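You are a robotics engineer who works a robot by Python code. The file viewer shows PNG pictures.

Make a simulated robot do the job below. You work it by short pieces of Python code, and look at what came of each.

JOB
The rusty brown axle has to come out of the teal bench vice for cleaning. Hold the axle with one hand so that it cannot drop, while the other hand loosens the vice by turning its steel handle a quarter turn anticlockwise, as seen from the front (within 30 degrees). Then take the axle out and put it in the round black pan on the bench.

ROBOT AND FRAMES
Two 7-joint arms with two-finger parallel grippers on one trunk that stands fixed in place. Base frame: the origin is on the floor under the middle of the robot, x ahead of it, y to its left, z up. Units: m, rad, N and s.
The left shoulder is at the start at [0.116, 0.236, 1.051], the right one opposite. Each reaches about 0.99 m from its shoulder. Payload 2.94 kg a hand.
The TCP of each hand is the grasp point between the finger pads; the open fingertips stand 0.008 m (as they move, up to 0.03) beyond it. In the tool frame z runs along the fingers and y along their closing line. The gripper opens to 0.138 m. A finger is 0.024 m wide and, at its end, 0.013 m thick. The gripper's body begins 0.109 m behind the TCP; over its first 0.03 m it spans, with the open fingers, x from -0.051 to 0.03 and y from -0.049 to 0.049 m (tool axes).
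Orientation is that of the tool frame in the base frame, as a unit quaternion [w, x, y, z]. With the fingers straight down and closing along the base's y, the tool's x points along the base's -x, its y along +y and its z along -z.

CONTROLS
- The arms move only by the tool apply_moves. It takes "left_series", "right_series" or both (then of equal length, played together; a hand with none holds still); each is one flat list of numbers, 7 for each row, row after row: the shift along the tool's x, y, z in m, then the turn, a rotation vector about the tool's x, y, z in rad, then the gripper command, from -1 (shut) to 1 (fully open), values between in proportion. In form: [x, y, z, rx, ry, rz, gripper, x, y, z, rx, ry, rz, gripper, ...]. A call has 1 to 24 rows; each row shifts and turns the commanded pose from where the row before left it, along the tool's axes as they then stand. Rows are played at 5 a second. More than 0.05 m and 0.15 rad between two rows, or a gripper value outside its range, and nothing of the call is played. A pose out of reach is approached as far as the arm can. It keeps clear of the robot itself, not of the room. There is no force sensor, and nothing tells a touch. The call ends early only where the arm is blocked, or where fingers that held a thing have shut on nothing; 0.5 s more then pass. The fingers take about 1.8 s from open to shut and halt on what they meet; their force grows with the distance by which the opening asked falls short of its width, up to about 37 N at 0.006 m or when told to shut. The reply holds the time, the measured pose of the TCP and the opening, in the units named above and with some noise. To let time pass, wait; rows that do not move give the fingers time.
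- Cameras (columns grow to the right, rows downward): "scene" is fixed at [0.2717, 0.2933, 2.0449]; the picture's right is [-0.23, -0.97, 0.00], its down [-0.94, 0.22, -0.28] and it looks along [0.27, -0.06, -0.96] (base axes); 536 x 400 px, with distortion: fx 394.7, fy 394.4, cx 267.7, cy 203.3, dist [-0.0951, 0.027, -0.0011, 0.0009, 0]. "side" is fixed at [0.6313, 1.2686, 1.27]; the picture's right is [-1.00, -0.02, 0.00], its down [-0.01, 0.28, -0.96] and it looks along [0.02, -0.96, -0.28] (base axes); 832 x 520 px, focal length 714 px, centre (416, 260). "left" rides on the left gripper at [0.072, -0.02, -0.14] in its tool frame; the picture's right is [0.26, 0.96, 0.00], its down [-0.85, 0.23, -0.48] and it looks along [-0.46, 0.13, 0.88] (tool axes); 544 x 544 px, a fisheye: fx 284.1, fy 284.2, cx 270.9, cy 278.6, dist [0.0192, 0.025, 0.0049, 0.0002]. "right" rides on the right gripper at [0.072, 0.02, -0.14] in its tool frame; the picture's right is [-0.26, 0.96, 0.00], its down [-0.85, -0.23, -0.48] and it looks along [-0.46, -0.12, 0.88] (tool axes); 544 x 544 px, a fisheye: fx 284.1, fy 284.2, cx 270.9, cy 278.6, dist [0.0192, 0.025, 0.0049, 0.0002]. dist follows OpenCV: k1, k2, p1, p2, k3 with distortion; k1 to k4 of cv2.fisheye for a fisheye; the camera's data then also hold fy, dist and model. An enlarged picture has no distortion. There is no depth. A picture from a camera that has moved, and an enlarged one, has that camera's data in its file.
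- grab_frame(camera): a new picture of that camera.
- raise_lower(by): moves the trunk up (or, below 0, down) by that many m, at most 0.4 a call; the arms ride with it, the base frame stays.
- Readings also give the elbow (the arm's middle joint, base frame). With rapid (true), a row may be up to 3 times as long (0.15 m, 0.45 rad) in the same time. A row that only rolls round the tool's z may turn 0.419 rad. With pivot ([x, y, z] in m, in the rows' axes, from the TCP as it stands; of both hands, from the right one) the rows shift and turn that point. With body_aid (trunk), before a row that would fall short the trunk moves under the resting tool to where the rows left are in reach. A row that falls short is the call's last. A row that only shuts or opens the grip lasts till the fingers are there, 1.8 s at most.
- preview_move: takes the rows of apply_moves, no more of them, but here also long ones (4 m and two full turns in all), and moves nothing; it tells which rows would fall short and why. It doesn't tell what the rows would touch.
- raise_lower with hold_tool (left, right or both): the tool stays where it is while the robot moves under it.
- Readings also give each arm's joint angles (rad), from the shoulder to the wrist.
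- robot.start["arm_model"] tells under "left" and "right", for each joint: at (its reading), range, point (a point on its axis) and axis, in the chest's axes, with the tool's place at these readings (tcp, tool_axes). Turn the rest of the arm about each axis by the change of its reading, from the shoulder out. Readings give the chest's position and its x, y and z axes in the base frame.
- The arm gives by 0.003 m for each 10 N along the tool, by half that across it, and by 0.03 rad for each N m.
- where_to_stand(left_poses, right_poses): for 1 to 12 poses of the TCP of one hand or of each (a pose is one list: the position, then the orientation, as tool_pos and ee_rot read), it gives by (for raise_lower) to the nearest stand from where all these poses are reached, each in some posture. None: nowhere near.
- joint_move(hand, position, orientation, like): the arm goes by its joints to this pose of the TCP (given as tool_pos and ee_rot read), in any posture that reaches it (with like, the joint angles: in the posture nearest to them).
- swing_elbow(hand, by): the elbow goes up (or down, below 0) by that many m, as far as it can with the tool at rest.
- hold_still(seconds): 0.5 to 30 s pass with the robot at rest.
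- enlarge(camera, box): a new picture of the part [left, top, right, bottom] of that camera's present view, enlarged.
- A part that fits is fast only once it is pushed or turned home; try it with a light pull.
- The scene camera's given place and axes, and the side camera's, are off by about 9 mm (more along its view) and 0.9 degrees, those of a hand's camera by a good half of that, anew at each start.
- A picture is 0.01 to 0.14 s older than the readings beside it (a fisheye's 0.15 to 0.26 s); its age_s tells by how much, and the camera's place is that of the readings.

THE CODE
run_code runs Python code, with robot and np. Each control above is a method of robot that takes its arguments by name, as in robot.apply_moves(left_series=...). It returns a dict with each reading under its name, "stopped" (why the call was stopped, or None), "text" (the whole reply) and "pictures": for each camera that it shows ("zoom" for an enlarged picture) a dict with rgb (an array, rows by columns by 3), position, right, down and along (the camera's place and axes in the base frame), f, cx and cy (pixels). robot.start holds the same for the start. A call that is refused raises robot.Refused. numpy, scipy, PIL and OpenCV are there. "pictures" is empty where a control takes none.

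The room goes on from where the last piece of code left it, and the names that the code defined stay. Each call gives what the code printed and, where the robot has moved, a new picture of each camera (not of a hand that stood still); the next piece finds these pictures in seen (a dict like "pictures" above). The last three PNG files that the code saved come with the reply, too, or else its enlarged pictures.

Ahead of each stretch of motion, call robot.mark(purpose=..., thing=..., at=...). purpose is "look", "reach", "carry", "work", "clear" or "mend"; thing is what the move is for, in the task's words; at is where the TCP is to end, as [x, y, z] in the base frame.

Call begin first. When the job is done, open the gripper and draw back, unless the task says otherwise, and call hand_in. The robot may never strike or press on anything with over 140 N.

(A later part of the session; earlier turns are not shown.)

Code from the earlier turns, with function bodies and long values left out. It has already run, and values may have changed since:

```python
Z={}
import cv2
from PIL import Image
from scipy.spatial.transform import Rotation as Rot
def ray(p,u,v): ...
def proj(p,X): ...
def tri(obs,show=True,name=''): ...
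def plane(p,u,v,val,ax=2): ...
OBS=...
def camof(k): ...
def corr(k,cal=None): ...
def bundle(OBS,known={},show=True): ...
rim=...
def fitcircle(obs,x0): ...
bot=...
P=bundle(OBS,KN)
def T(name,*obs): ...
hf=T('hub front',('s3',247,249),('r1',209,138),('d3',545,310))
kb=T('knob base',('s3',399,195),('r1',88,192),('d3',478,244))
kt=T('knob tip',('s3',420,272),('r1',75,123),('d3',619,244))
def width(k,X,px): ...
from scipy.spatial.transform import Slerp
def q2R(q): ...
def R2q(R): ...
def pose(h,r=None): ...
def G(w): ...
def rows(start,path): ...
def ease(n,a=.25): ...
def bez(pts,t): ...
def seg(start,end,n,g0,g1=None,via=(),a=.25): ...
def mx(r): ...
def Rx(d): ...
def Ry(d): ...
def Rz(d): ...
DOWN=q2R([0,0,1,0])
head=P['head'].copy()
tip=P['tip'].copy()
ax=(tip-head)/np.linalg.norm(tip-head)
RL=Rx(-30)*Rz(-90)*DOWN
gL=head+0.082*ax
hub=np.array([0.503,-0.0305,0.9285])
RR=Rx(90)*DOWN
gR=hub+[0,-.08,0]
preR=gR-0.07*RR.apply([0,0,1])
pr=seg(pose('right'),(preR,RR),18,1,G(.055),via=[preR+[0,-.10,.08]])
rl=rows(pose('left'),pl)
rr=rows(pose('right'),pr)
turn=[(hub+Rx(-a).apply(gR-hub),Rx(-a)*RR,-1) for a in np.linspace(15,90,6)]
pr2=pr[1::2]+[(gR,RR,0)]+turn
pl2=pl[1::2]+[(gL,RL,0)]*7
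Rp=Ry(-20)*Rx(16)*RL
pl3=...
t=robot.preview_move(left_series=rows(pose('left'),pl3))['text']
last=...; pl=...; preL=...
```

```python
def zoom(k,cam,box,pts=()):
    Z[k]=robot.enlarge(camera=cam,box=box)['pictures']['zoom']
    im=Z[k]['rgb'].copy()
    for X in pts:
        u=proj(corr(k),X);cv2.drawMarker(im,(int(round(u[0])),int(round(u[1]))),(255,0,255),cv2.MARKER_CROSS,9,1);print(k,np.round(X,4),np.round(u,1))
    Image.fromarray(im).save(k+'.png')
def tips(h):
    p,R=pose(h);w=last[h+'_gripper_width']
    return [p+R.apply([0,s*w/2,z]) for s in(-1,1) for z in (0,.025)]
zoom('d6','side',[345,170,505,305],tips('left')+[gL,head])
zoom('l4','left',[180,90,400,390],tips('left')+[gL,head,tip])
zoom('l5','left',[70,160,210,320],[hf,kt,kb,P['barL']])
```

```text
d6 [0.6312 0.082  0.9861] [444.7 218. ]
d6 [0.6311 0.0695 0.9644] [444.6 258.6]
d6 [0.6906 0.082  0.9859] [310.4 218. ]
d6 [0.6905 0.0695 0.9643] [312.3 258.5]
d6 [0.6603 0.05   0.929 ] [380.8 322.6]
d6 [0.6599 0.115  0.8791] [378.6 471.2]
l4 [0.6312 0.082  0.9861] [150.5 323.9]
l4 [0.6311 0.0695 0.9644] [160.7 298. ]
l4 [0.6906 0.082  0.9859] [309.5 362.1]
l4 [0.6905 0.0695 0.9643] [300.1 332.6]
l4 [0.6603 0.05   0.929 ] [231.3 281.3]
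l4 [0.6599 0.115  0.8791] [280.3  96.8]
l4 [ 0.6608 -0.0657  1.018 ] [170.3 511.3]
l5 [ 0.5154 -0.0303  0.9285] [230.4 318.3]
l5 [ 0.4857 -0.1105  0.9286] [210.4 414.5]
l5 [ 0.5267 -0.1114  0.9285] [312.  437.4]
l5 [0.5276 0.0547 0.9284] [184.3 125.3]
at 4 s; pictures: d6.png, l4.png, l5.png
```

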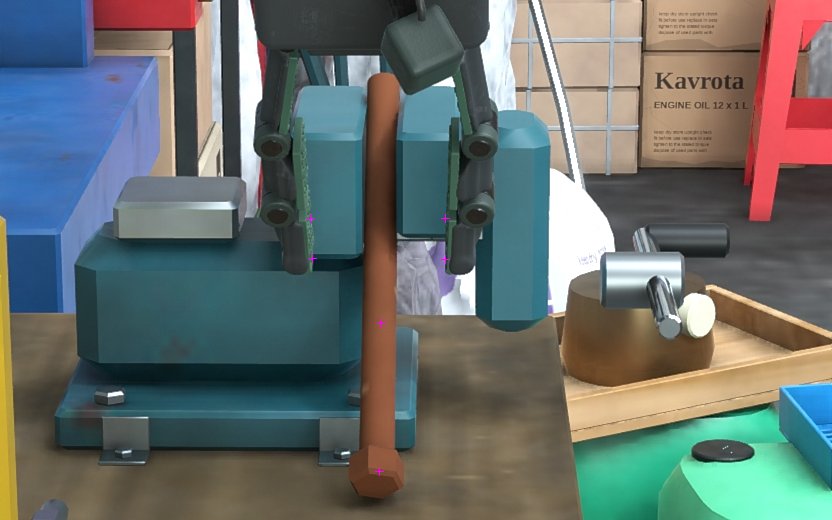

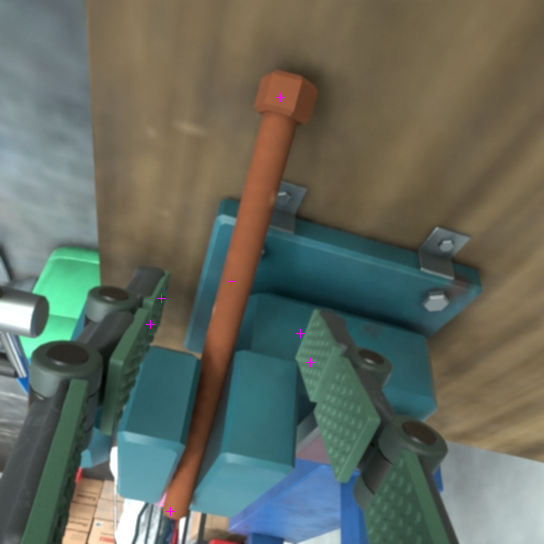

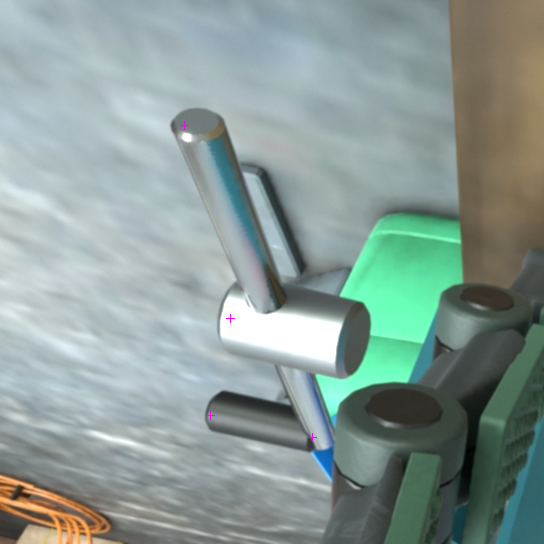

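```python
OBS['head'].append(('l4',286,97));OBS['barL'].append(('l5',198,122));OBS['knobtip'].append(('l5',210,411));OBS['hub'].append(('l5',293,328))
OBS['clipL'].append(('l4',445,245));OBS['bolt'].append(('l4',434,302))
pL,RLm=pose('left')
KN={'mid':(pL+RLm.apply([.012,0,.026]),[('d6',379.5,272)])}
P=bundle(OBS,KN)
gL[0]=0.6608
tL=gL-0.010*RL.apply([0,0,1])
path=seg((preL,RL),(tL,RL),5,G(.06),G(.034),a=.4)+[(tL,RL,-1)]
last=robot.apply_moves(left_series=rows((preL,RL),path));print(last['text']);print(tL)
```

```text
{'scene': array([-0.001 , -0.0007,  0.0045, -0.0022, -0.0013, -0.0075]), 'side': array([-0.0004, -0.0003, -0.003 ,  0.0051, -0.0015,  0.0017]), 'right': array([-0.0022, -0.0016,  0.0052,  0.0012, -0.0035, -0.0011]), 'left': array([ 0.    ,  0.002 ,  0.0019, -0.0048,  0.0043,  0.0007])} 9.380744072820484
head [0.6613 0.1147 0.8766] res mm [np.float64(0.3), np.float64(0.2), np.float64(0.6), np.float64(1.8), np.float64(1.0)]
tip [ 0.6619 -0.0664  1.016 ] res mm [np.float64(0.5), np.float64(0.3), np.float64(0.4), np.float64(0.4)]
hub [ 0.5349 -0.0315  0.9261] res mm [np.float64(0.3), np.float64(0.3), np.float64(0.4), np.float64(0.3), np.float64(0.2)]
barL [0.5284 0.0543 0.9261] res mm [np.float64(1.8), np.float64(0.6), np.float64(1.1), np.float64(0.3), np.float64(0.8)]
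knobtip [ 0.4866 -0.1103  0.9268] res mm [np.float64(1.0), np.float64(1.0), np.float64(0.8), np.float64(0.4), np.float64(1.2)]
corner [ 0.5703 -0.197   0.8616] res mm [np.float64(0.7), np.float64(1.3), np.float64(1.7), np.float64(1.3)]
bolt [0.7907 0.0307 0.886 ] res mm [np.float64(1.7), np.float64(0.9), np.float64(0.4), np.float64(0.5)]
farcorner [ 1.2486 -0.1996  0.8607] res mm [np.float64(0.5), np.float64(0.5)]
presscorner [ 0.8604 -0.3099  0.8802] res mm [np.float64(1.4), np.float64(1.7), np.float64(0.3)]
clipR [ 0.7803 -0.1167  0.8681] res mm [np.float64(0.4), np.float64(0.4)]
boltR [ 0.791  -0.0909  0.8871] res mm [np.float64(0.3), np.float64(0.3)]
clipL [0.7814 0.0579 0.8661] res mm [np.float64(0.5), np.float64(0.3), np.float64(0.2)]
plugtip [0.8027 0.2313 0.8694] res mm [np.float64(0.0), np.float64(0.0)]
ybolt [0.7974 0.442  1.0762] res mm [np.float64(0.0), np.float64(0.0)]
time: 6.3
left_tool_pos: [0.6614, 0.0562, 0.9382]
left_ee_rot: [0.185, 0.682, 0.684, -0.183]
left_gripper_width: 0.0152
left_joint angles: [2.19, 1.112, -1.672, 1.758, 2.335, -1.018, -0.651]
left_elbow: [0.4, 0.426, 1.2061]
right_tool_pos: [0.5782, -0.1714, 1.2511]
right_ee_rot: [-0.001, 0.0, 1.0, 0.001]
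right_gripper_width: 0.1379
right_joint angles: [2.744, 0.955, -2.033, 0.944, -0.754, 2.011, -2.667]
right_elbow: [0.3258, -0.3491, 1.3408]
left joints allow a turn about the tool's z of: [2.618, -4.014]
trunk travel left (down, up): [-0.187, 0.547]
chest position: [0.0842, 0.0, 1.0159]
chest axes: [[0.9729, 0.0, -0.2314], [0.0, 1.0, 0.0], [0.2314, 0.0, 0.9729]]
[0.6608 0.055  0.9377]
at 6 s; pictures: scene, left, side
```

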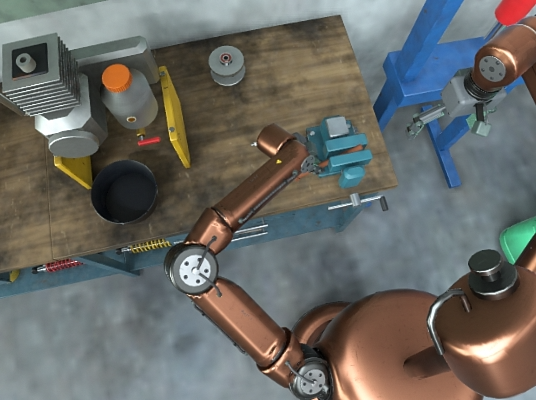

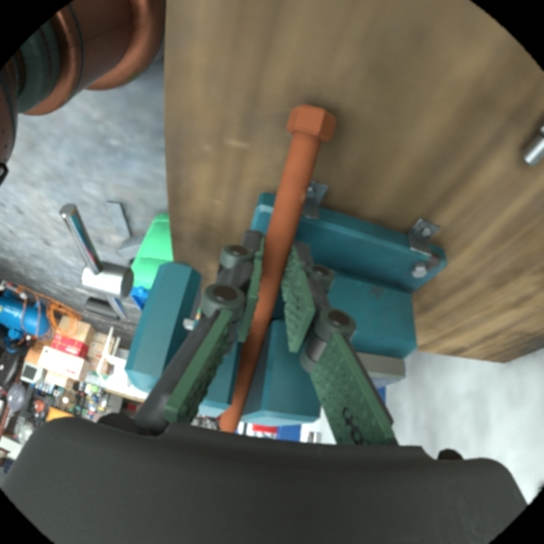

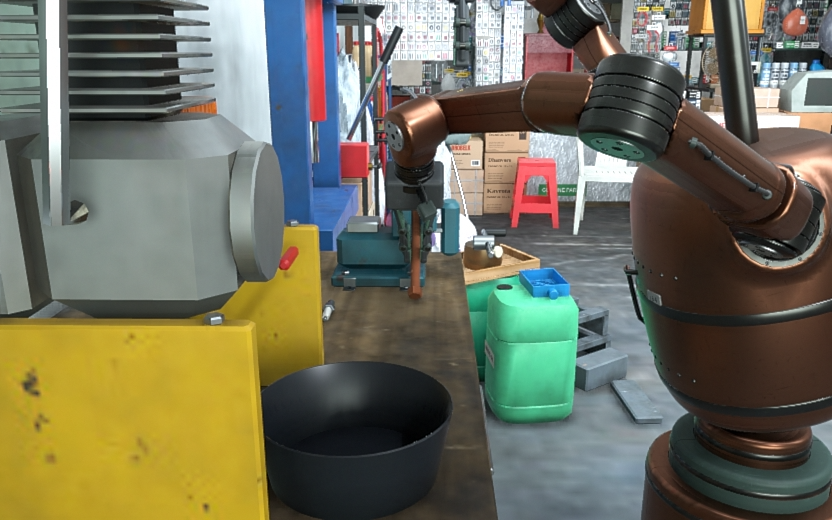

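```python
hub=np.array([0.504,-0.031,0.927]);kn=hub+[0,-.08,0]
tR=kn-0.010*RR.apply([0,0,1]);preR=kn-0.06*RR.apply([0,0,1])
pr=seg(pose('right'),(preR,RR),16,1,G(.055),via=[preR+[0,-.11,.06]])
rr=rows(pose('right'),pr);print(mx(rr))
turn=[(hub+Rx(-a).apply(tR-hub),Rx(-a)*RR,-1) for a in np.linspace(15,90,6)]
t=robot.preview_move(right_series=rows(pose('right'),pr+[(tR,RR,0)]+turn))['text'];print(t)
if t.startswith('every'):
    robot.mark(purpose='reach',thing='steel handle of the vice',at=[float(x) for x in tR])
    last=robot.apply_moves(right_series=rr);print(last['text']);print(preR,R2q(RR))
    zoom('d7','side',[380,170,560,305],tips('right')+[kn])
    zoom('r4','right',[150,130,390,370],tips('right')+[kn,hub])
    zoom('s6','scene',[300,130,440,250],tips('right')+[kn])
```

```text
(np.float64(0.03965991994566384), np.float64(0.13073311078846359))
every row is in reach
time: 13.2
left_tool_pos: [0.6613, 0.0562, 0.9381]
left_ee_rot: [0.185, 0.682, 0.684, -0.183]
left_gripper_width: 0.0152
left_joint angles: [2.192, 1.112, -1.67, 1.758, 2.337, -1.019, -0.649]
left_elbow: [0.4, 0.426, 1.2061]
right_tool_pos: [0.5037, -0.1719, 0.9265]
right_ee_rot: [0.002, 0.0, 0.709, 0.706]
right_gripper_width: 0.0559
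right_joint angles: [0.407, 0.731, 0.101, 1.874, -0.906, 1.337, -2.684]
right_elbow: [0.2131, -0.4902, 0.743]
right joints allow a turn about the tool's z of: [6.283, -0.524]
trunk travel left (down, up): [-0.187, 0.547]
chest position: [0.0832, -0.0009, 1.0154]
chest axes: [[0.9726, -0.0001, -0.2324], [0.0001, 1.0, -0.0001], [0.2324, 0.0001, 0.9726]]
[ 0.504 -0.171  0.927] [0.0, 0.0, 0.7071067811865476, 0.7071067811865475]
d7 [ 0.5038 -0.172   0.8986] [508.6 263.1]
d7 [ 0.5038 -0.147   0.8984] [512.3 275.1]
d7 [ 0.5036 -0.1718  0.9544] [511.9 161.9]
d7 [ 0.5037 -0.1468  0.9543] [515.7 172.3]
d7 [ 0.504 -0.111  0.927] [519.3 239.3]
r4 [ 0.5038 -0.172   0.8986] [184.  372.2]
r4 [ 0.5038 -0.147   0.8984] [195.4 331.4]
r4 [ 0.5036 -0.1718  0.9544] [381.9 325. ]
r4 [ 0.5037 -0.1468  0.9543] [368.2 288.6]
r4 [ 0.504 -0.111  0.927] [281.5 269.2]
r4 [ 0.504 -0.031  0.927] [280.7 211. ]
s6 [ 0.5038 -0.172   0.8986] [364.8 239.8]
s6 [ 0.5038 -0.147   0.8984] [339.1 245.4]
s6 [ 0.5036 -0.1718  0.9544] [385.2 222.7]
s6 [ 0.5037 -0.1468  0.9543] [358.3 228.6]
s6 [ 0.504 -0.111  0.927] [310.7 245. ]
at 13 s; pictures: scene, right, side, d7.png, r4.png, s6.png
```

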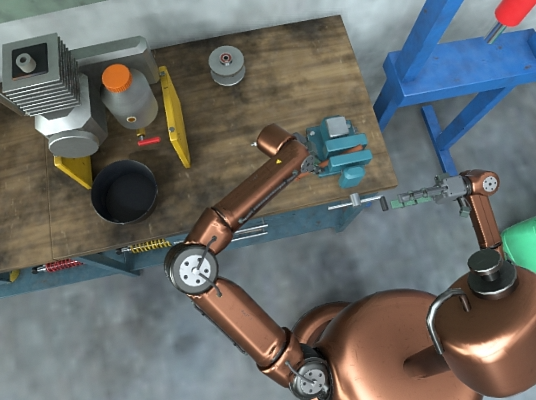

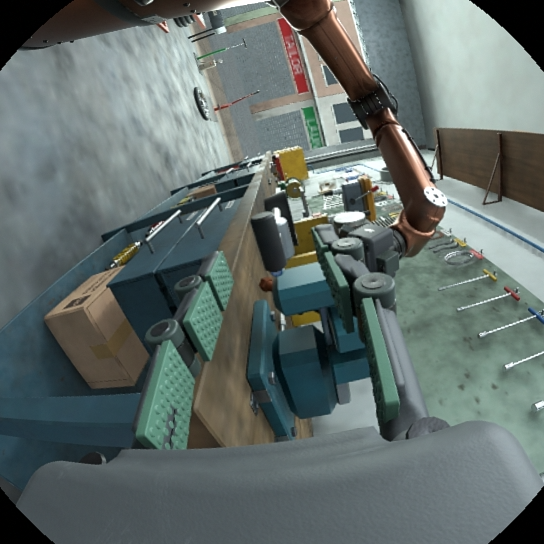

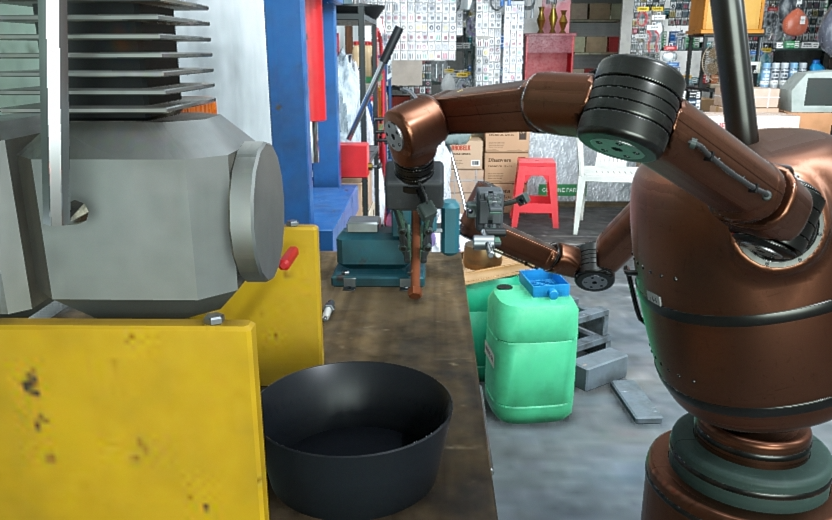

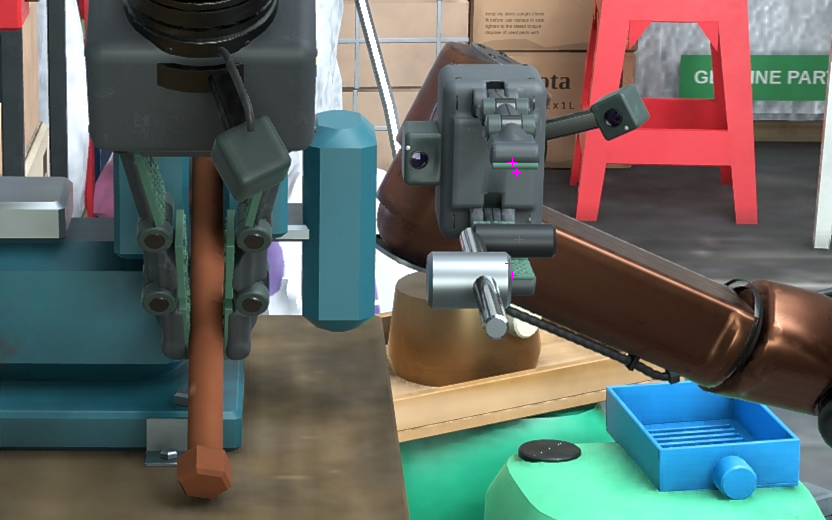

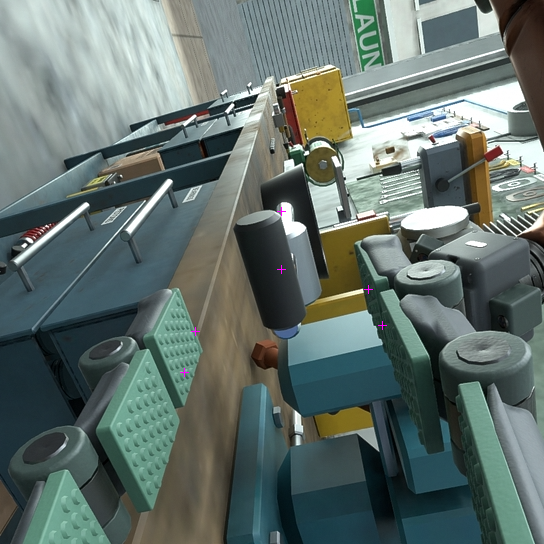

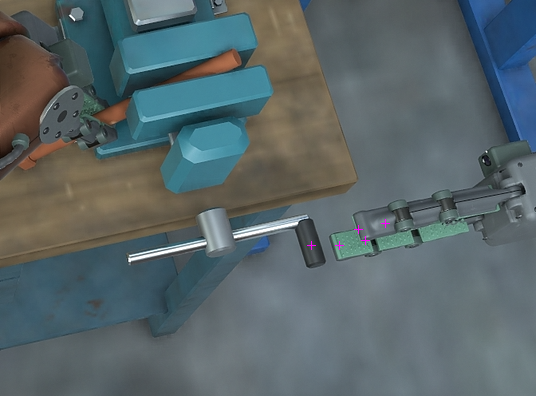

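```python
hub=np.array([0.503,-0.031,0.925]);kn=hub+[0,-.08,0]
tR=kn-0.011*RR.apply([0,0,1])
path=seg((preR,RR),(tR,RR),5,G(.055),G(.034),a=.4)+[(tR,RR,-1)]
turn=[(hub+Rx(-a).apply(tR-hub),Rx(-a)*RR,-1) for a in 90*ease(17,.2)]
t=robot.preview_move(right_series=rows((preR,RR),path+turn))['text'];print(t)
if t.startswith('every'):
    last=robot.apply_moves(right_series=rows((preR,RR),path));print(last['text']);print(tR)
    zoom('d8','side',[380,170,560,305])
    zoom('r5','right',[150,130,390,370])
```

```text
every row is in reach
time: 15.4
left_tool_pos: [0.6613, 0.0562, 0.9381]
left_ee_rot: [0.185, 0.682, 0.684, -0.183]
left_gripper_width: 0.0152
left_joint angles: [2.194, 1.112, -1.67, 1.758, 2.337, -1.019, -0.649]
left_elbow: [0.4, 0.426, 1.2061]
right_tool_pos: [0.5025, -0.1221, 0.925]
right_ee_rot: [0.0, 0.001, 0.709, 0.706]
right_gripper_width: 0.0169
right_joint angles: [0.445, 0.684, 0.019, 1.927, -0.984, 1.251, -2.639]
right_elbow: [0.2281, -0.4707, 0.7301]
right joints allow a turn about the tool's z of: [6.283, -0.524]
trunk travel left (down, up): [-0.187, 0.547]
chest position: [0.0833, -0.0009, 1.0153]
chest axes: [[0.9726, 0.0, -0.2324], [0.0, 1.0, -0.0001], [0.2324, 0.0001, 0.9726]]
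[ 0.503 -0.122  0.925]
at 15 s; pictures: scene, right, side, d8.png, r5.png
```

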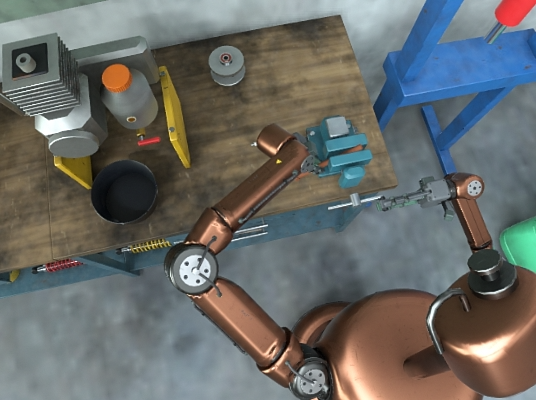

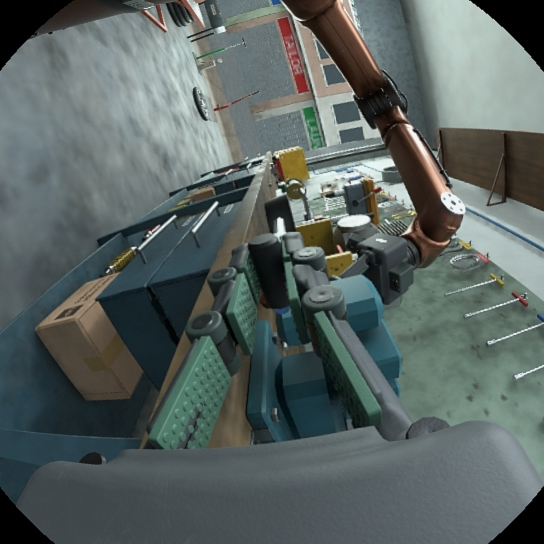

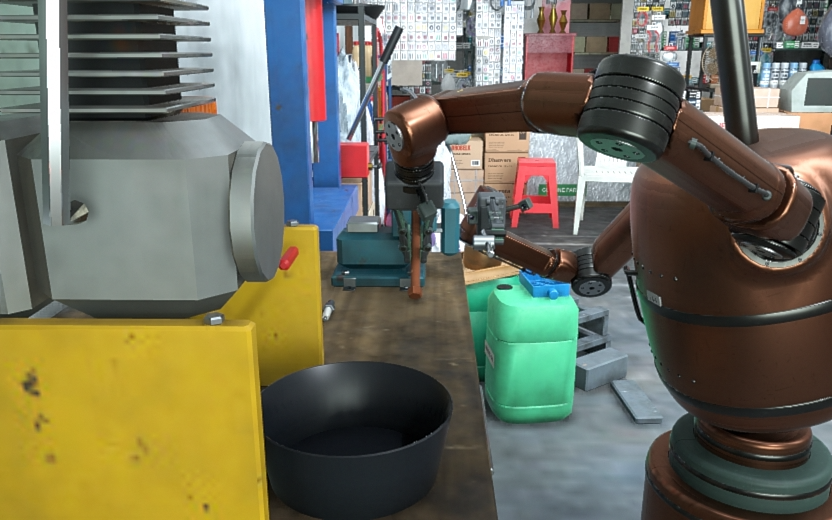

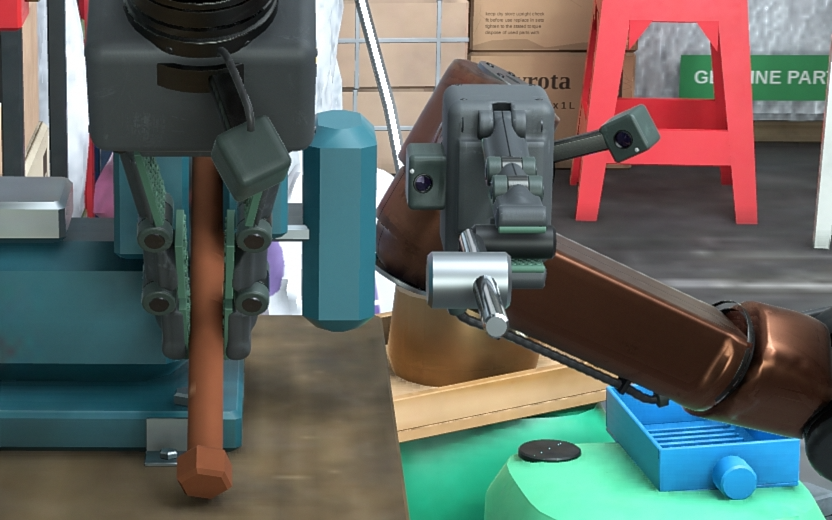

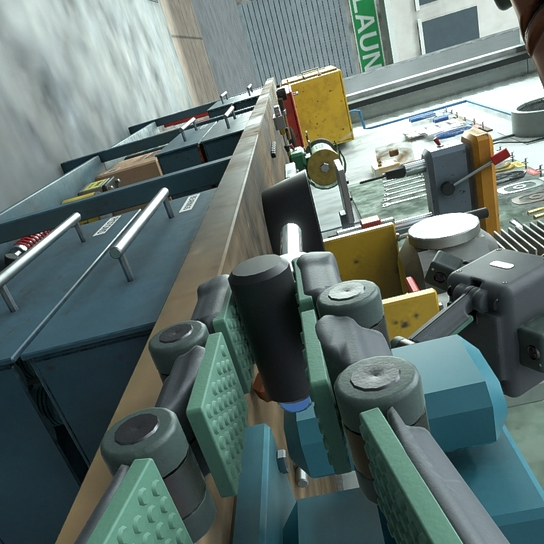

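```python
turn=[(hub+Rx(-a).apply(tR-hub),Rx(-a)*RR,-1) for a in 90*ease(19,.2)]
robot.mark(purpose='work',thing='steel handle of the vice',at=[float(x) for x in turn[-1][0]])
last=robot.apply_moves(right_series=rows((tR,RR),turn));print(last['text']);print(turn[-1][0])
zoom('d9','side',[380,150,560,320],[hub+[.025,0,.08],hub+[.025,0,-.085]])
zoom('s7','scene',[290,110,420,230])
zoom('l6','left',[30,150,330,450])
```

```text
time: 19.6
left_tool_pos: [0.6609, 0.0561, 0.9381]
left_ee_rot: [0.185, 0.682, 0.684, -0.183]
left_gripper_width: 0.0152
left_joint angles: [2.192, 1.114, -1.67, 1.759, 2.337, -1.019, -0.649]
left_elbow: [0.4, 0.426, 1.2061]
right_tool_pos: [0.5039, -0.0331, 1.0157]
right_ee_rot: [0.0, 0.002, 1.0, -0.003]
right_gripper_width: 0.0169
right_joint angles: [2.03, 0.859, -1.098, 1.655, -1.201, 1.859, -1.806]
right_elbow: [0.4599, -0.3583, 1.1644]
right joints allow a turn about the tool's z of: [5.411, -1.222]
trunk travel left (down, up): [-0.187, 0.547]
chest position: [0.0833, -0.001, 1.0154]
chest axes: [[0.9726, 0.0, -0.2324], [0.0, 1.0, 0.0], [0.2324, 0.0, 0.9726]]
[ 0.503 -0.031  1.016]
d9 [ 0.528 -0.031  1.005] [473.4 157.9]
d9 [ 0.528 -0.031  0.84 ] [466.4 416.9]
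at 20 s; pictures: scene, right, side, d9.png, s7.png, l6.png
```

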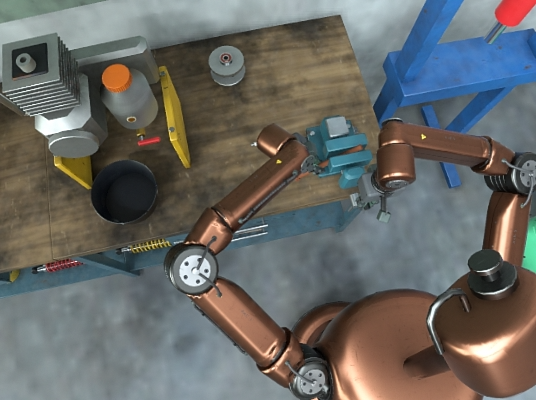

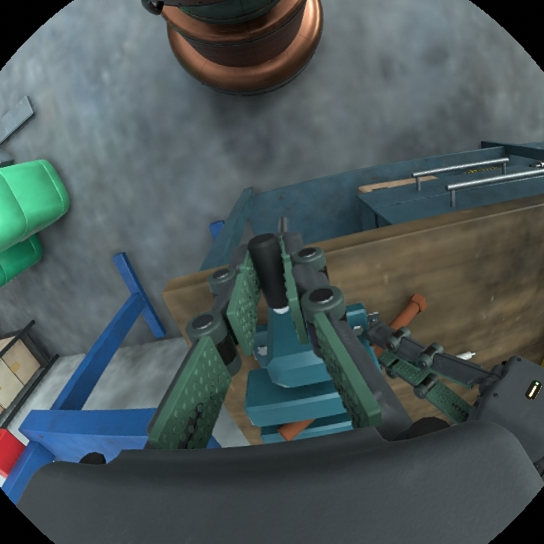

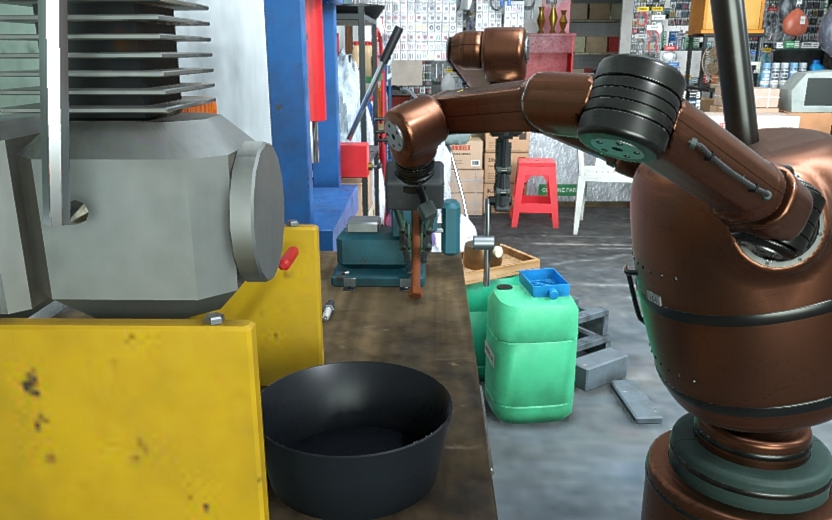

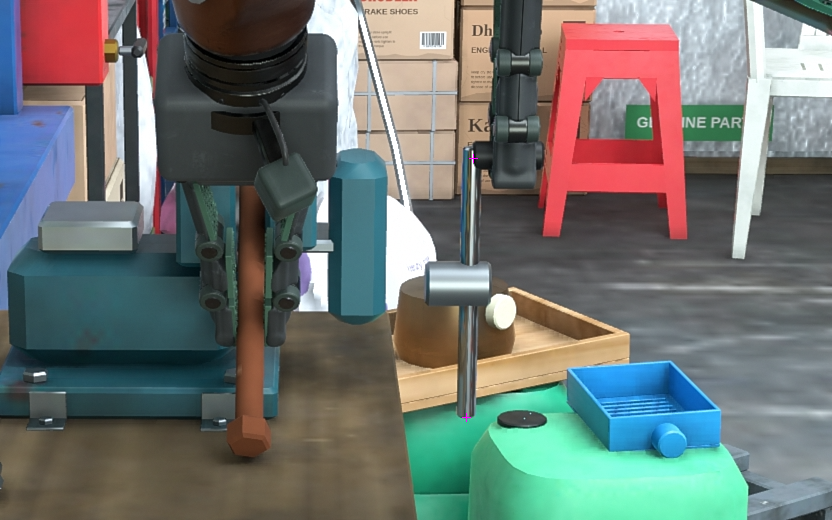

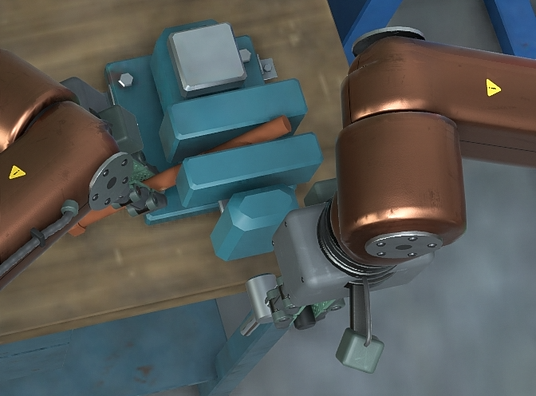

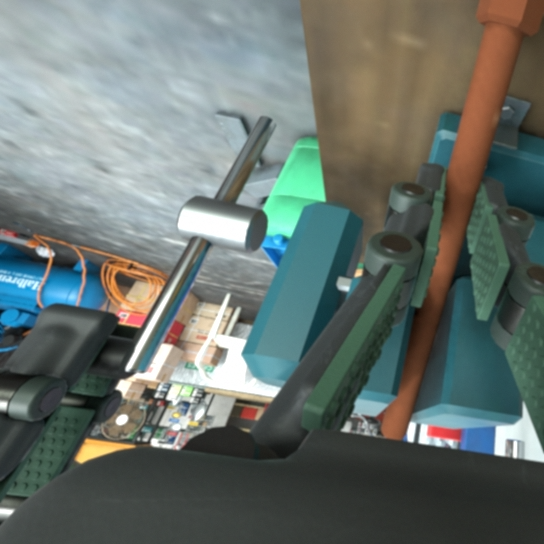

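```python
Z['s1b']=robot.enlarge(camera='scene',box=[280,100,410,230])['pictures']['zoom']
a=Z['s1']['rgb'][90:280,190:370];b=Z['s1b']['rgb'][90:280,190:370]
im=np.hstack([a,b,np.clip(3*np.abs(a.astype(int)-b),0,255).astype(np.uint8)])
Image.fromarray(cv2.resize(im,None,fx=2.5,fy=2.5,interpolation=cv2.INTER_CUBIC)).save('cmp.png')
zoom('l7','left',[190,320,300,435])
Z['d8b']=robot.enlarge(camera='side',box=[380,170,560,305])['pictures']['zoom']
for k in('d8','d8b'): print(Z[k]['rgb'][200,370:386,0])
```

```text
[ 54  54  56  57  56 109 252 254 255 255 255 149  95  96  95  95]
[ 55  55  57  56  56  57  59  58  99 225 252 254 255 255 254 254]
at 20 s; pictures: cmp.png, l7.png
```

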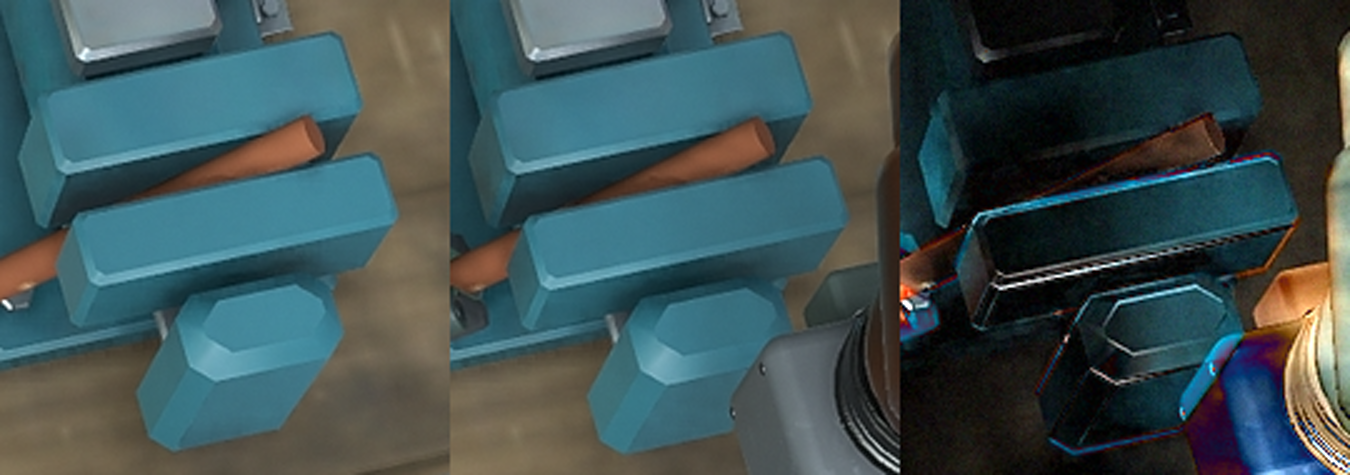

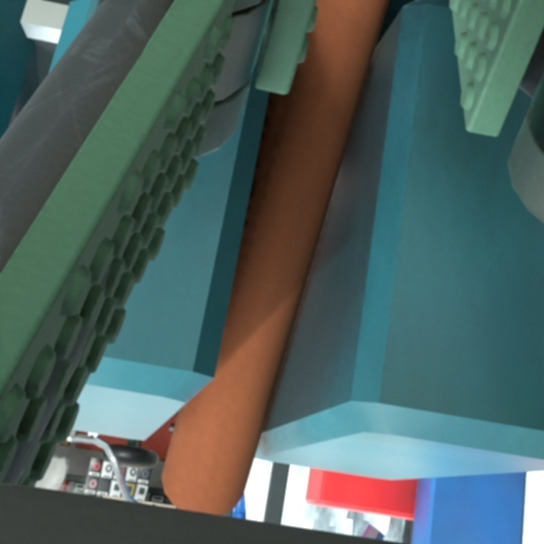

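```python
eR,RRe,_=turn[-1]
endR=np.array([0.48,-0.15,1.12])
path=[(eR,RRe,G(.045))]+seg((eR,RRe),(endR,Rx(10)*RRe),8,G(.045),G(.07),via=[eR+[0,0,.095]],a=.35)
t=robot.preview_move(right_series=rows((eR,RRe),path))['text'];print(t)
print([np.round(p[0],3) for p in path])
if t.startswith('every'):
    robot.mark(purpose='clear',thing='steel handle of the vice',at=[float(x) for x in endR])
    last=robot.apply_moves(right_series=rows((eR,RRe),path));print(last['text'])
    zoom('r6','right',[300,160,540,400],[hub+[0,0,.08],hub+[.025,0,-.085],P['head'],P['tip']])
    zoom('s8','scene',[60,130,200,240])
```

```text
every row is in reach
[array([ 0.503, -0.031,  1.016]), array([ 0.503, -0.031,  1.022]), array([ 0.503, -0.033,  1.04 ]), array([ 0.501, -0.042,  1.066]), array([ 0.497, -0.061,  1.09 ]), array([ 0.492, -0.088,  1.106]), array([ 0.486, -0.12 ,  1.116]), array([ 0.482, -0.142,  1.119]), array([ 0.48, -0.15,  1.12])]
time: 22.5
left_tool_pos: [0.6596, 0.0571, 0.9385]
left_ee_rot: [0.184, 0.682, 0.683, -0.184]
left_gripper_width: 0.0152
left_joint angles: [2.189, 1.11, -1.67, 1.758, 2.337, -1.018, -0.651]
left_elbow: [0.403, 0.4291, 1.2079]
right_tool_pos: [0.479, -0.1488, 1.1208]
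right_ee_rot: [0.002, 0.0, 0.996, 0.085]
right_gripper_width: 0.0688
right_joint angles: [2.128, 1.262, -1.101, 1.688, -0.955, 1.864, -2.04]
right_elbow: [0.3648, -0.4766, 1.2063]
right joints allow a turn about the tool's z of: [5.411, -1.047]
trunk travel left (down, up): [-0.187, 0.547]
chest position: [0.0831, -0.0, 1.0185]
chest axes: [[0.9731, 0.0, -0.2304], [-0.0001, 1.0, -0.0002], [0.2304, 0.0002, 0.9731]]
r6 [ 0.503 -0.031  1.005] [113.5 167.2]
r6 [ 0.528 -0.031  0.84 ] [ 35.5 155.2]
r6 [0.6613 0.1147 0.8766] [194.4 240.4]
r6 [ 0.6619 -0.0664  1.016 ] [ 96.2 377.2]
at 22 s; pictures: scene, right, side, r6.png, s8.png
```

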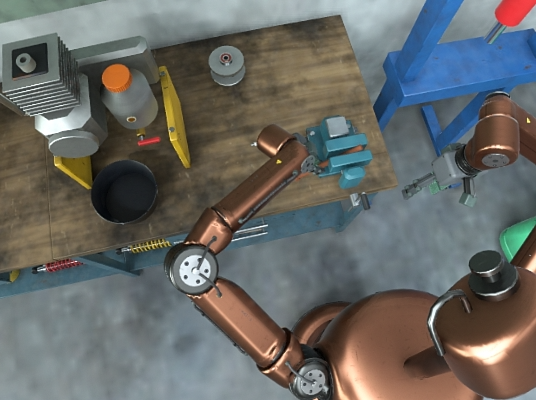

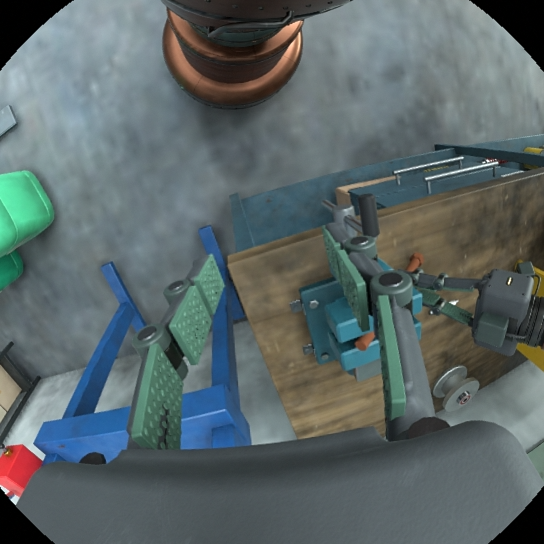

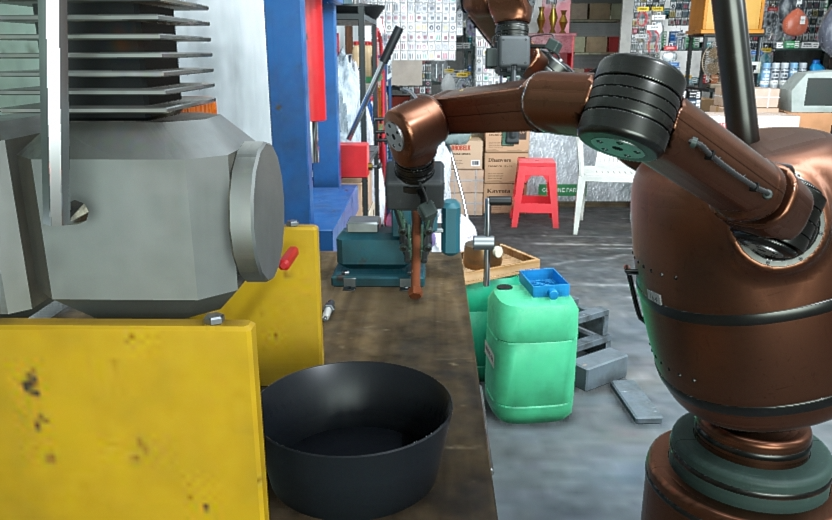

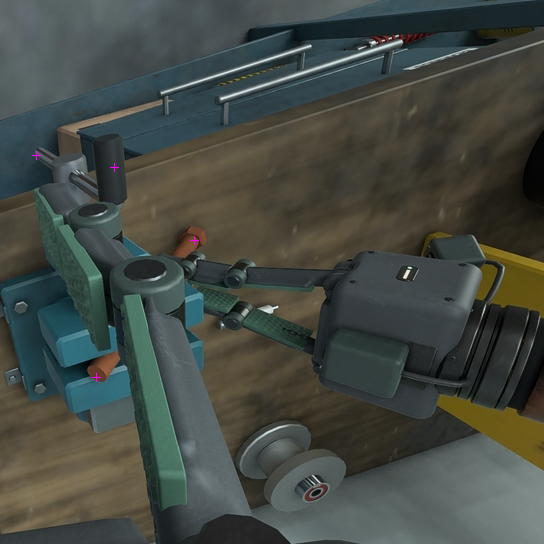

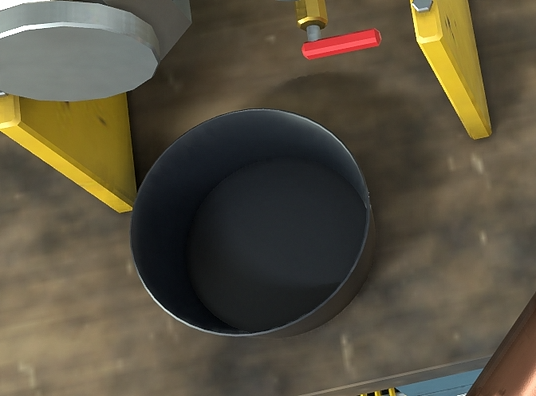

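```python
Z['lg']=robot.grab_frame(camera='left')['pictures']['left']
pG,RG=np.array([0.6613,0.0562,0.9381]),q2R([0.185,0.682,0.684,-0.183])
headT=RG.inv().apply(P['head']-pG);tipT=RG.inv().apply(P['tip']-pG);print(headT,tipT)
upL=tL+[0,.075,.085]
path=seg((tL,RL),(upL,RL),9,-1,via=[tL+[0,.02,.055]],a=.4)
robot.mark(purpose='carry',thing='rusty brown axle',at=[0.705,0.635,0.92])
last=robot.apply_moves(left_series=rows((tL,RL),path));print(last['text']);print(upL)
def axle():
    p,R=pose('left');return [p+R.apply(headT),p+R.apply(tipT)]
zoom('l8','left',[130,80,420,450],axle())
zoom('r7','right',[340,220,544,424],axle())
zoom('d10','side',[320,110,540,310],axle())
```

```text
[0.0815 0.0001 0.0237] [-0.1451  0.0003 -0.0058]
time: 24.6
left_tool_pos: [0.6603, 0.1277, 1.0227]
left_ee_rot: [0.183, 0.682, 0.684, -0.182]
left_gripper_width: 0.0152
left_joint angles: [2.251, 1.236, -1.6, 1.655, 2.419, -1.264, -0.737]
left_elbow: [0.3672, 0.4651, 1.2236]
right_tool_pos: [0.4794, -0.1489, 1.1205]
right_ee_rot: [0.002, 0.0, 0.996, 0.085]
right_gripper_width: 0.0688
right_joint angles: [2.128, 1.262, -1.101, 1.688, -0.955, 1.864, -2.04]
right_elbow: [0.3648, -0.4766, 1.2063]
left joints allow a turn about the tool's z of: [2.443, -4.014]
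trunk travel left (down, up): [-0.187, 0.547]
chest position: [0.0834, -0.0001, 1.0182]
chest axes: [[0.973, 0.0, -0.2309], [0.0, 1.0, -0.0001], [0.2309, 0.0001, 0.973]]
[0.6608 0.13   1.0227]
l8 [0.6602 0.1865 0.9615] [317.1 103.8]
l8 [0.6609 0.0048 1.1001] [209.7 482.4]
r7 [0.6602 0.1865 0.9615] [281.3 142.3]
r7 [0.6609 0.0048 1.1001] [217.1 332.1]
d10 [0.6602 0.1865 0.9615] [375.4 379.9]
d10 [0.6609 0.0048 1.1001] [380.7 110.9]
at 25 s; pictures: scene, left, side, l8.png, r7.png, d10.png
```

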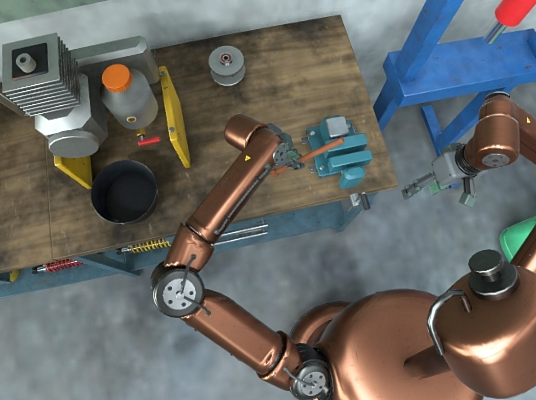

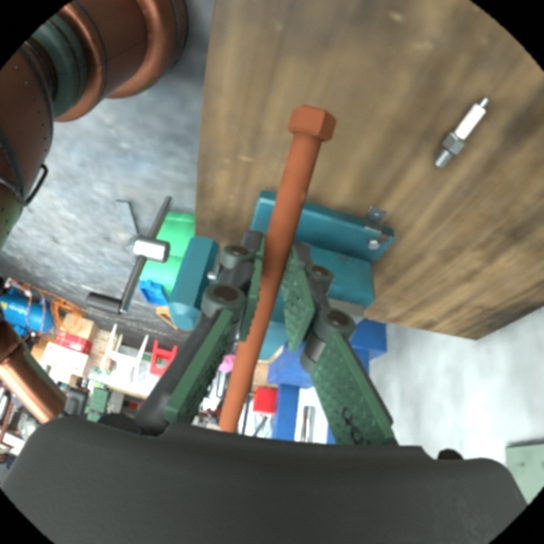

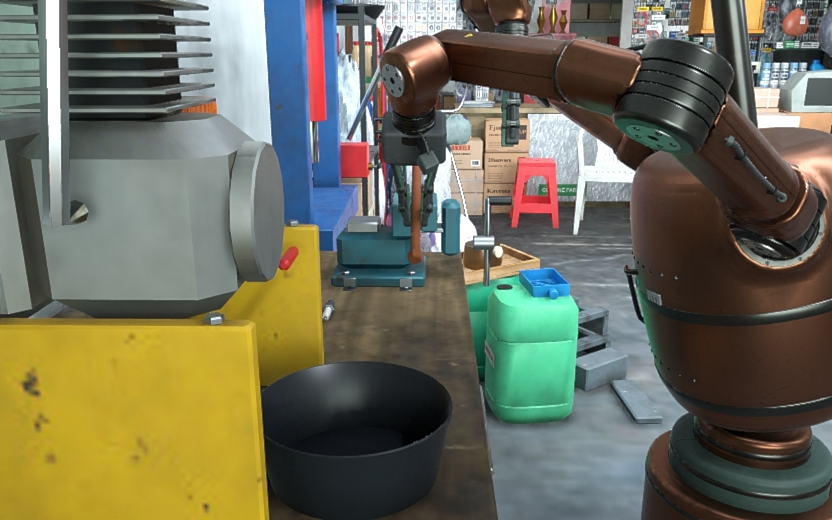

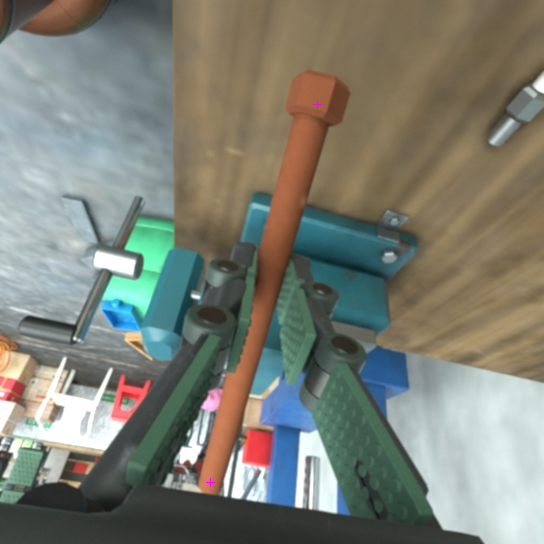

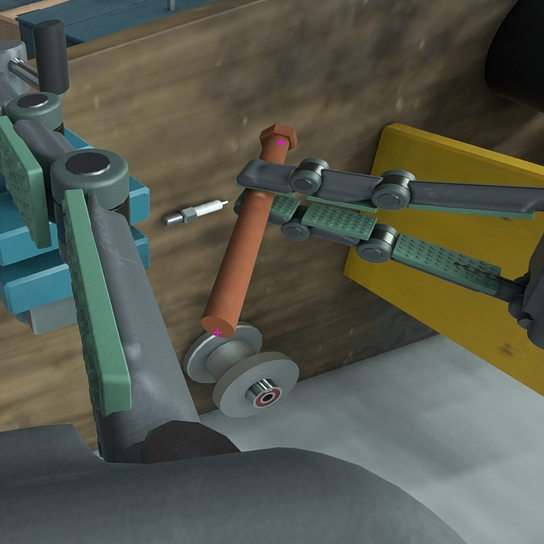

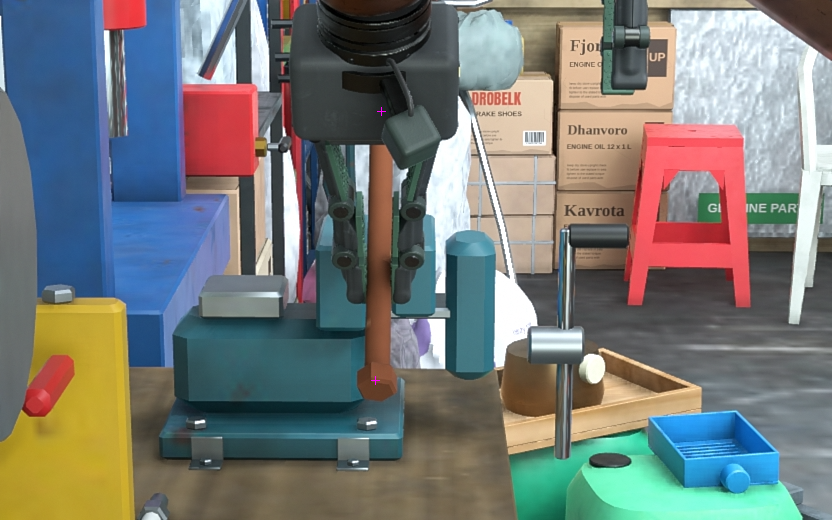

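```python
rim['s8']=[(131,240),(150,170),(205,122),(262,109),(330,130),(371,205),(352,275),(300,322),(240,335),(165,310)]
bot['s8']=[(189,255),(210,192),(280,160),(205,305)]
pan=fitcircle(rim,[.7,.63,.94,.1]);panb=fitcircle(bot,[.7,.63,.86,.1])
def placepose(pan,panb,lean=15,gap=0.0):
    hc=np.array([pan[0],pan[1]+panb[3]-0.011,panb[2]+0.0145+gap])
    rimp=np.array([pan[0],pan[1]-pan[3]+0.001,pan[2]+0.0087+gap])
    sl=np.degrees(np.arctan2(rimp[2]-hc[2],hc[1]-rimp[1]))
    a0=RL.apply(tipT-headT);s0=np.degrees(np.arctan2(a0[2],-a0[1]))
    R1=Rx(s0-sl)*RL;a1=R1.apply(tipT-headT);a1/=np.linalg.norm(a1)
    R2=Rot.from_rotvec(a1*np.radians(lean))*R1
    print('slope',sl,'axis',a1,'tool z',R2.apply([0,0,1]))
    return hc-R2.apply(headT),R2
pP,RP=placepose(pan,panb);print(pP,'wrist',pP-0.24*RP.apply([0,0,1]))
hov=pP+[-0.004,-0.012,0.075]
path=seg((upL,RL),(hov,RP),17,-1,via=[np.array([.66,.33,1.06]),hov+[-.015,-.05,.055]],a=.3)
for p,R,g in path: print(np.round(p,3),'head',np.round(p+R.apply(headT),3),'tip',np.round(p+R.apply(tipT),3),'body xmax',round(max((p+R.apply([x,y,z]))[0] for x in(-.051,.03) for y in(-.052,.052) for z in(-.109,-.17)),3))
r=rows((upL,RL),path);print(mx(r))
print(robot.preview_move(left_series=rows((upL,RL),path+[(pP,RP,-1)]))['text'])
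```

```text
[0.709  0.6344 0.9379 0.0996] [-0.6  0.4 -1.1 -1.8  0.1 -0.6 -1.3 -1.6 -0.2 -0.7 -0.1 -0.6  1.5  0.7  1.  -1.3 -1.8 -0.9  1.3  2.   0.8  1.4  0.5  1.7 -0.7 -0.1 -0.7 -3.4 -0.6
  0.4  1.1  1.3  1.9  2.   1.6  0.9 -1.5 -0.7]
[0.7088 0.6347 0.8669 0.0807] [ 1.   3.4  0.7 -0.8  0.4  2.1 -0.2  0.  -0.  -1.  -3.5 -0.3 -0.7 -2.3  1.9  0.1 -0.6]
slope 21.173290443416683 axis [ 0.001  -0.9325  0.3612] tool z [ 0.2566 -0.2252 -0.9399]
[0.7056 0.6304 0.9234] wrist [0.644  0.6845 1.149 ]
[0.661 0.135 1.024] head [0.661 0.194 0.962] tip [0.661 0.012 1.101] body xmax 0.713
[0.661 0.15  1.026] head [0.661 0.209 0.965] tip [0.661 0.026 1.103] body xmax 0.712
[0.661 0.175 1.03 ] head [0.662 0.235 0.97 ] tip [0.661 0.051 1.105] body xmax 0.711
[0.662 0.211 1.035] head [0.663 0.271 0.976] tip [0.662 0.085 1.108] body xmax 0.71
[0.663 0.256 1.04 ] head [0.665 0.319 0.982] tip [0.664 0.129 1.11 ] body xmax 0.71
[0.666 0.308 1.044] head [0.668 0.372 0.988] tip [0.666 0.179 1.111] body xmax 0.71
[0.669 0.359 1.046] head [0.671 0.424 0.991] tip [0.67  0.228 1.11 ] body xmax 0.711
[0.673 0.407 1.046] head [0.676 0.473 0.993] tip [0.674 0.275 1.107] body xmax 0.712
[0.677 0.453 1.044] head [0.68  0.52  0.992] tip [0.678 0.32  1.102] body xmax 0.714
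[0.682 0.495 1.04 ] head [0.685 0.564 0.99 ] tip [0.683 0.361 1.095] body xmax 0.716
[0.687 0.533 1.034] head [0.69  0.603 0.986] tip [0.688 0.397 1.086] body xmax 0.718
[0.691 0.566 1.026] head [0.694 0.637 0.98 ] tip [0.693 0.429 1.075] body xmax 0.721
[0.695 0.589 1.018] head [0.699 0.661 0.973] tip [0.698 0.452 1.063] body xmax 0.723
[0.698 0.604 1.01 ] head [0.701 0.677 0.966] tip [0.701 0.466 1.053] body xmax 0.724
[0.7   0.613 1.004] head [0.704 0.686 0.961] tip [0.703 0.474 1.045] body xmax 0.725
[0.701 0.617 1.   ] head [0.705 0.691 0.958] tip [0.705 0.478 1.041] body xmax 0.725
[0.702 0.618 0.998] head [0.705 0.692 0.956] tip [0.705 0.479 1.039] body xmax 0.726
(np.float64(0.05187969024150027), np.float64(0.03239700602866123))
every row is in reach
at 25 s; pictures: scene, side
```

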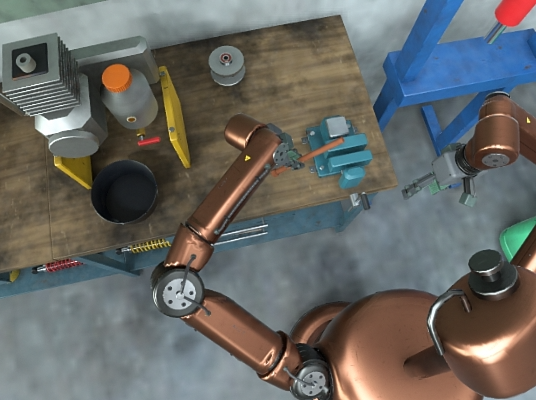

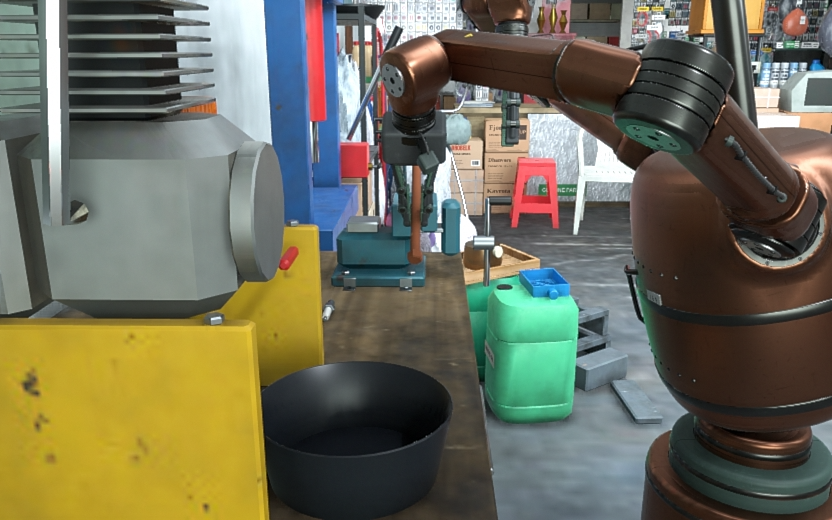

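```python
hov=pP+[-0.003,-0.010,0.06]
path=seg((upL,RL),(hov,RP),20,-1,via=[np.array([.66,.33,1.06]),hov+[-.015,-.04,.07]],a=.3)
robot.mark(purpose='carry',thing='rusty brown axle',at=[float(x) for x in pP])
last=robot.apply_moves(left_series=rows((upL,RL),path));print(last['text']);print(hov,R2q(RP))
def circ(c,n=12): return [np.array([c[0]+c[3]*np.cos(t),c[1]+c[3]*np.sin(t),c[2]]) for t in np.arange(n)*2*np.pi/n]
import io,contextlib
with contextlib.redirect_stdout(io.StringIO()):
    zoom('l9','left',[100,40,480,420],axle()+circ(pan)+circ(panb))
    zoom('d11','side',[220,270,520,520],axle()+circ(pan)+circ(panb))
    zoom('s9','scene',[60,130,200,240],axle()+circ(pan)+circ(panb))
```

```text
time: 29.7
left_tool_pos: [0.7016, 0.6199, 0.9851]
left_ee_rot: [0.171, 0.673, 0.72, 0.005]
left_gripper_width: 0.0152
left_joint angles: [2.042, 1.511, -1.672, 0.972, 2.119, -1.536, -1.604]
left_elbow: [0.308, 0.5428, 1.1662]
right_tool_pos: [0.4794, -0.1483, 1.1205]
right_ee_rot: [0.002, 0.0, 0.996, 0.085]
right_gripper_width: 0.0688
right_joint angles: [2.131, 1.262, -1.1, 1.686, -0.955, 1.866, -2.04]
right_elbow: [0.3665, -0.475, 1.205]
left joints allow a turn about the tool's z of: [1.396, -4.712]
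trunk travel left (down, up): [-0.187, 0.547]
chest position: [0.0835, 0.0008, 1.0153]
chest axes: [[0.9727, -0.0001, -0.232], [0.0, 1.0, -0.0005], [0.232, 0.0005, 0.9727]]
[0.7026 0.6204 0.9834] [0.17325595314608436, 0.6732329918104333, 0.7188241516984218, 0.005617149851957854]
at 30 s; pictures: scene, left, side, l9.png, d11.png, s9.png
```

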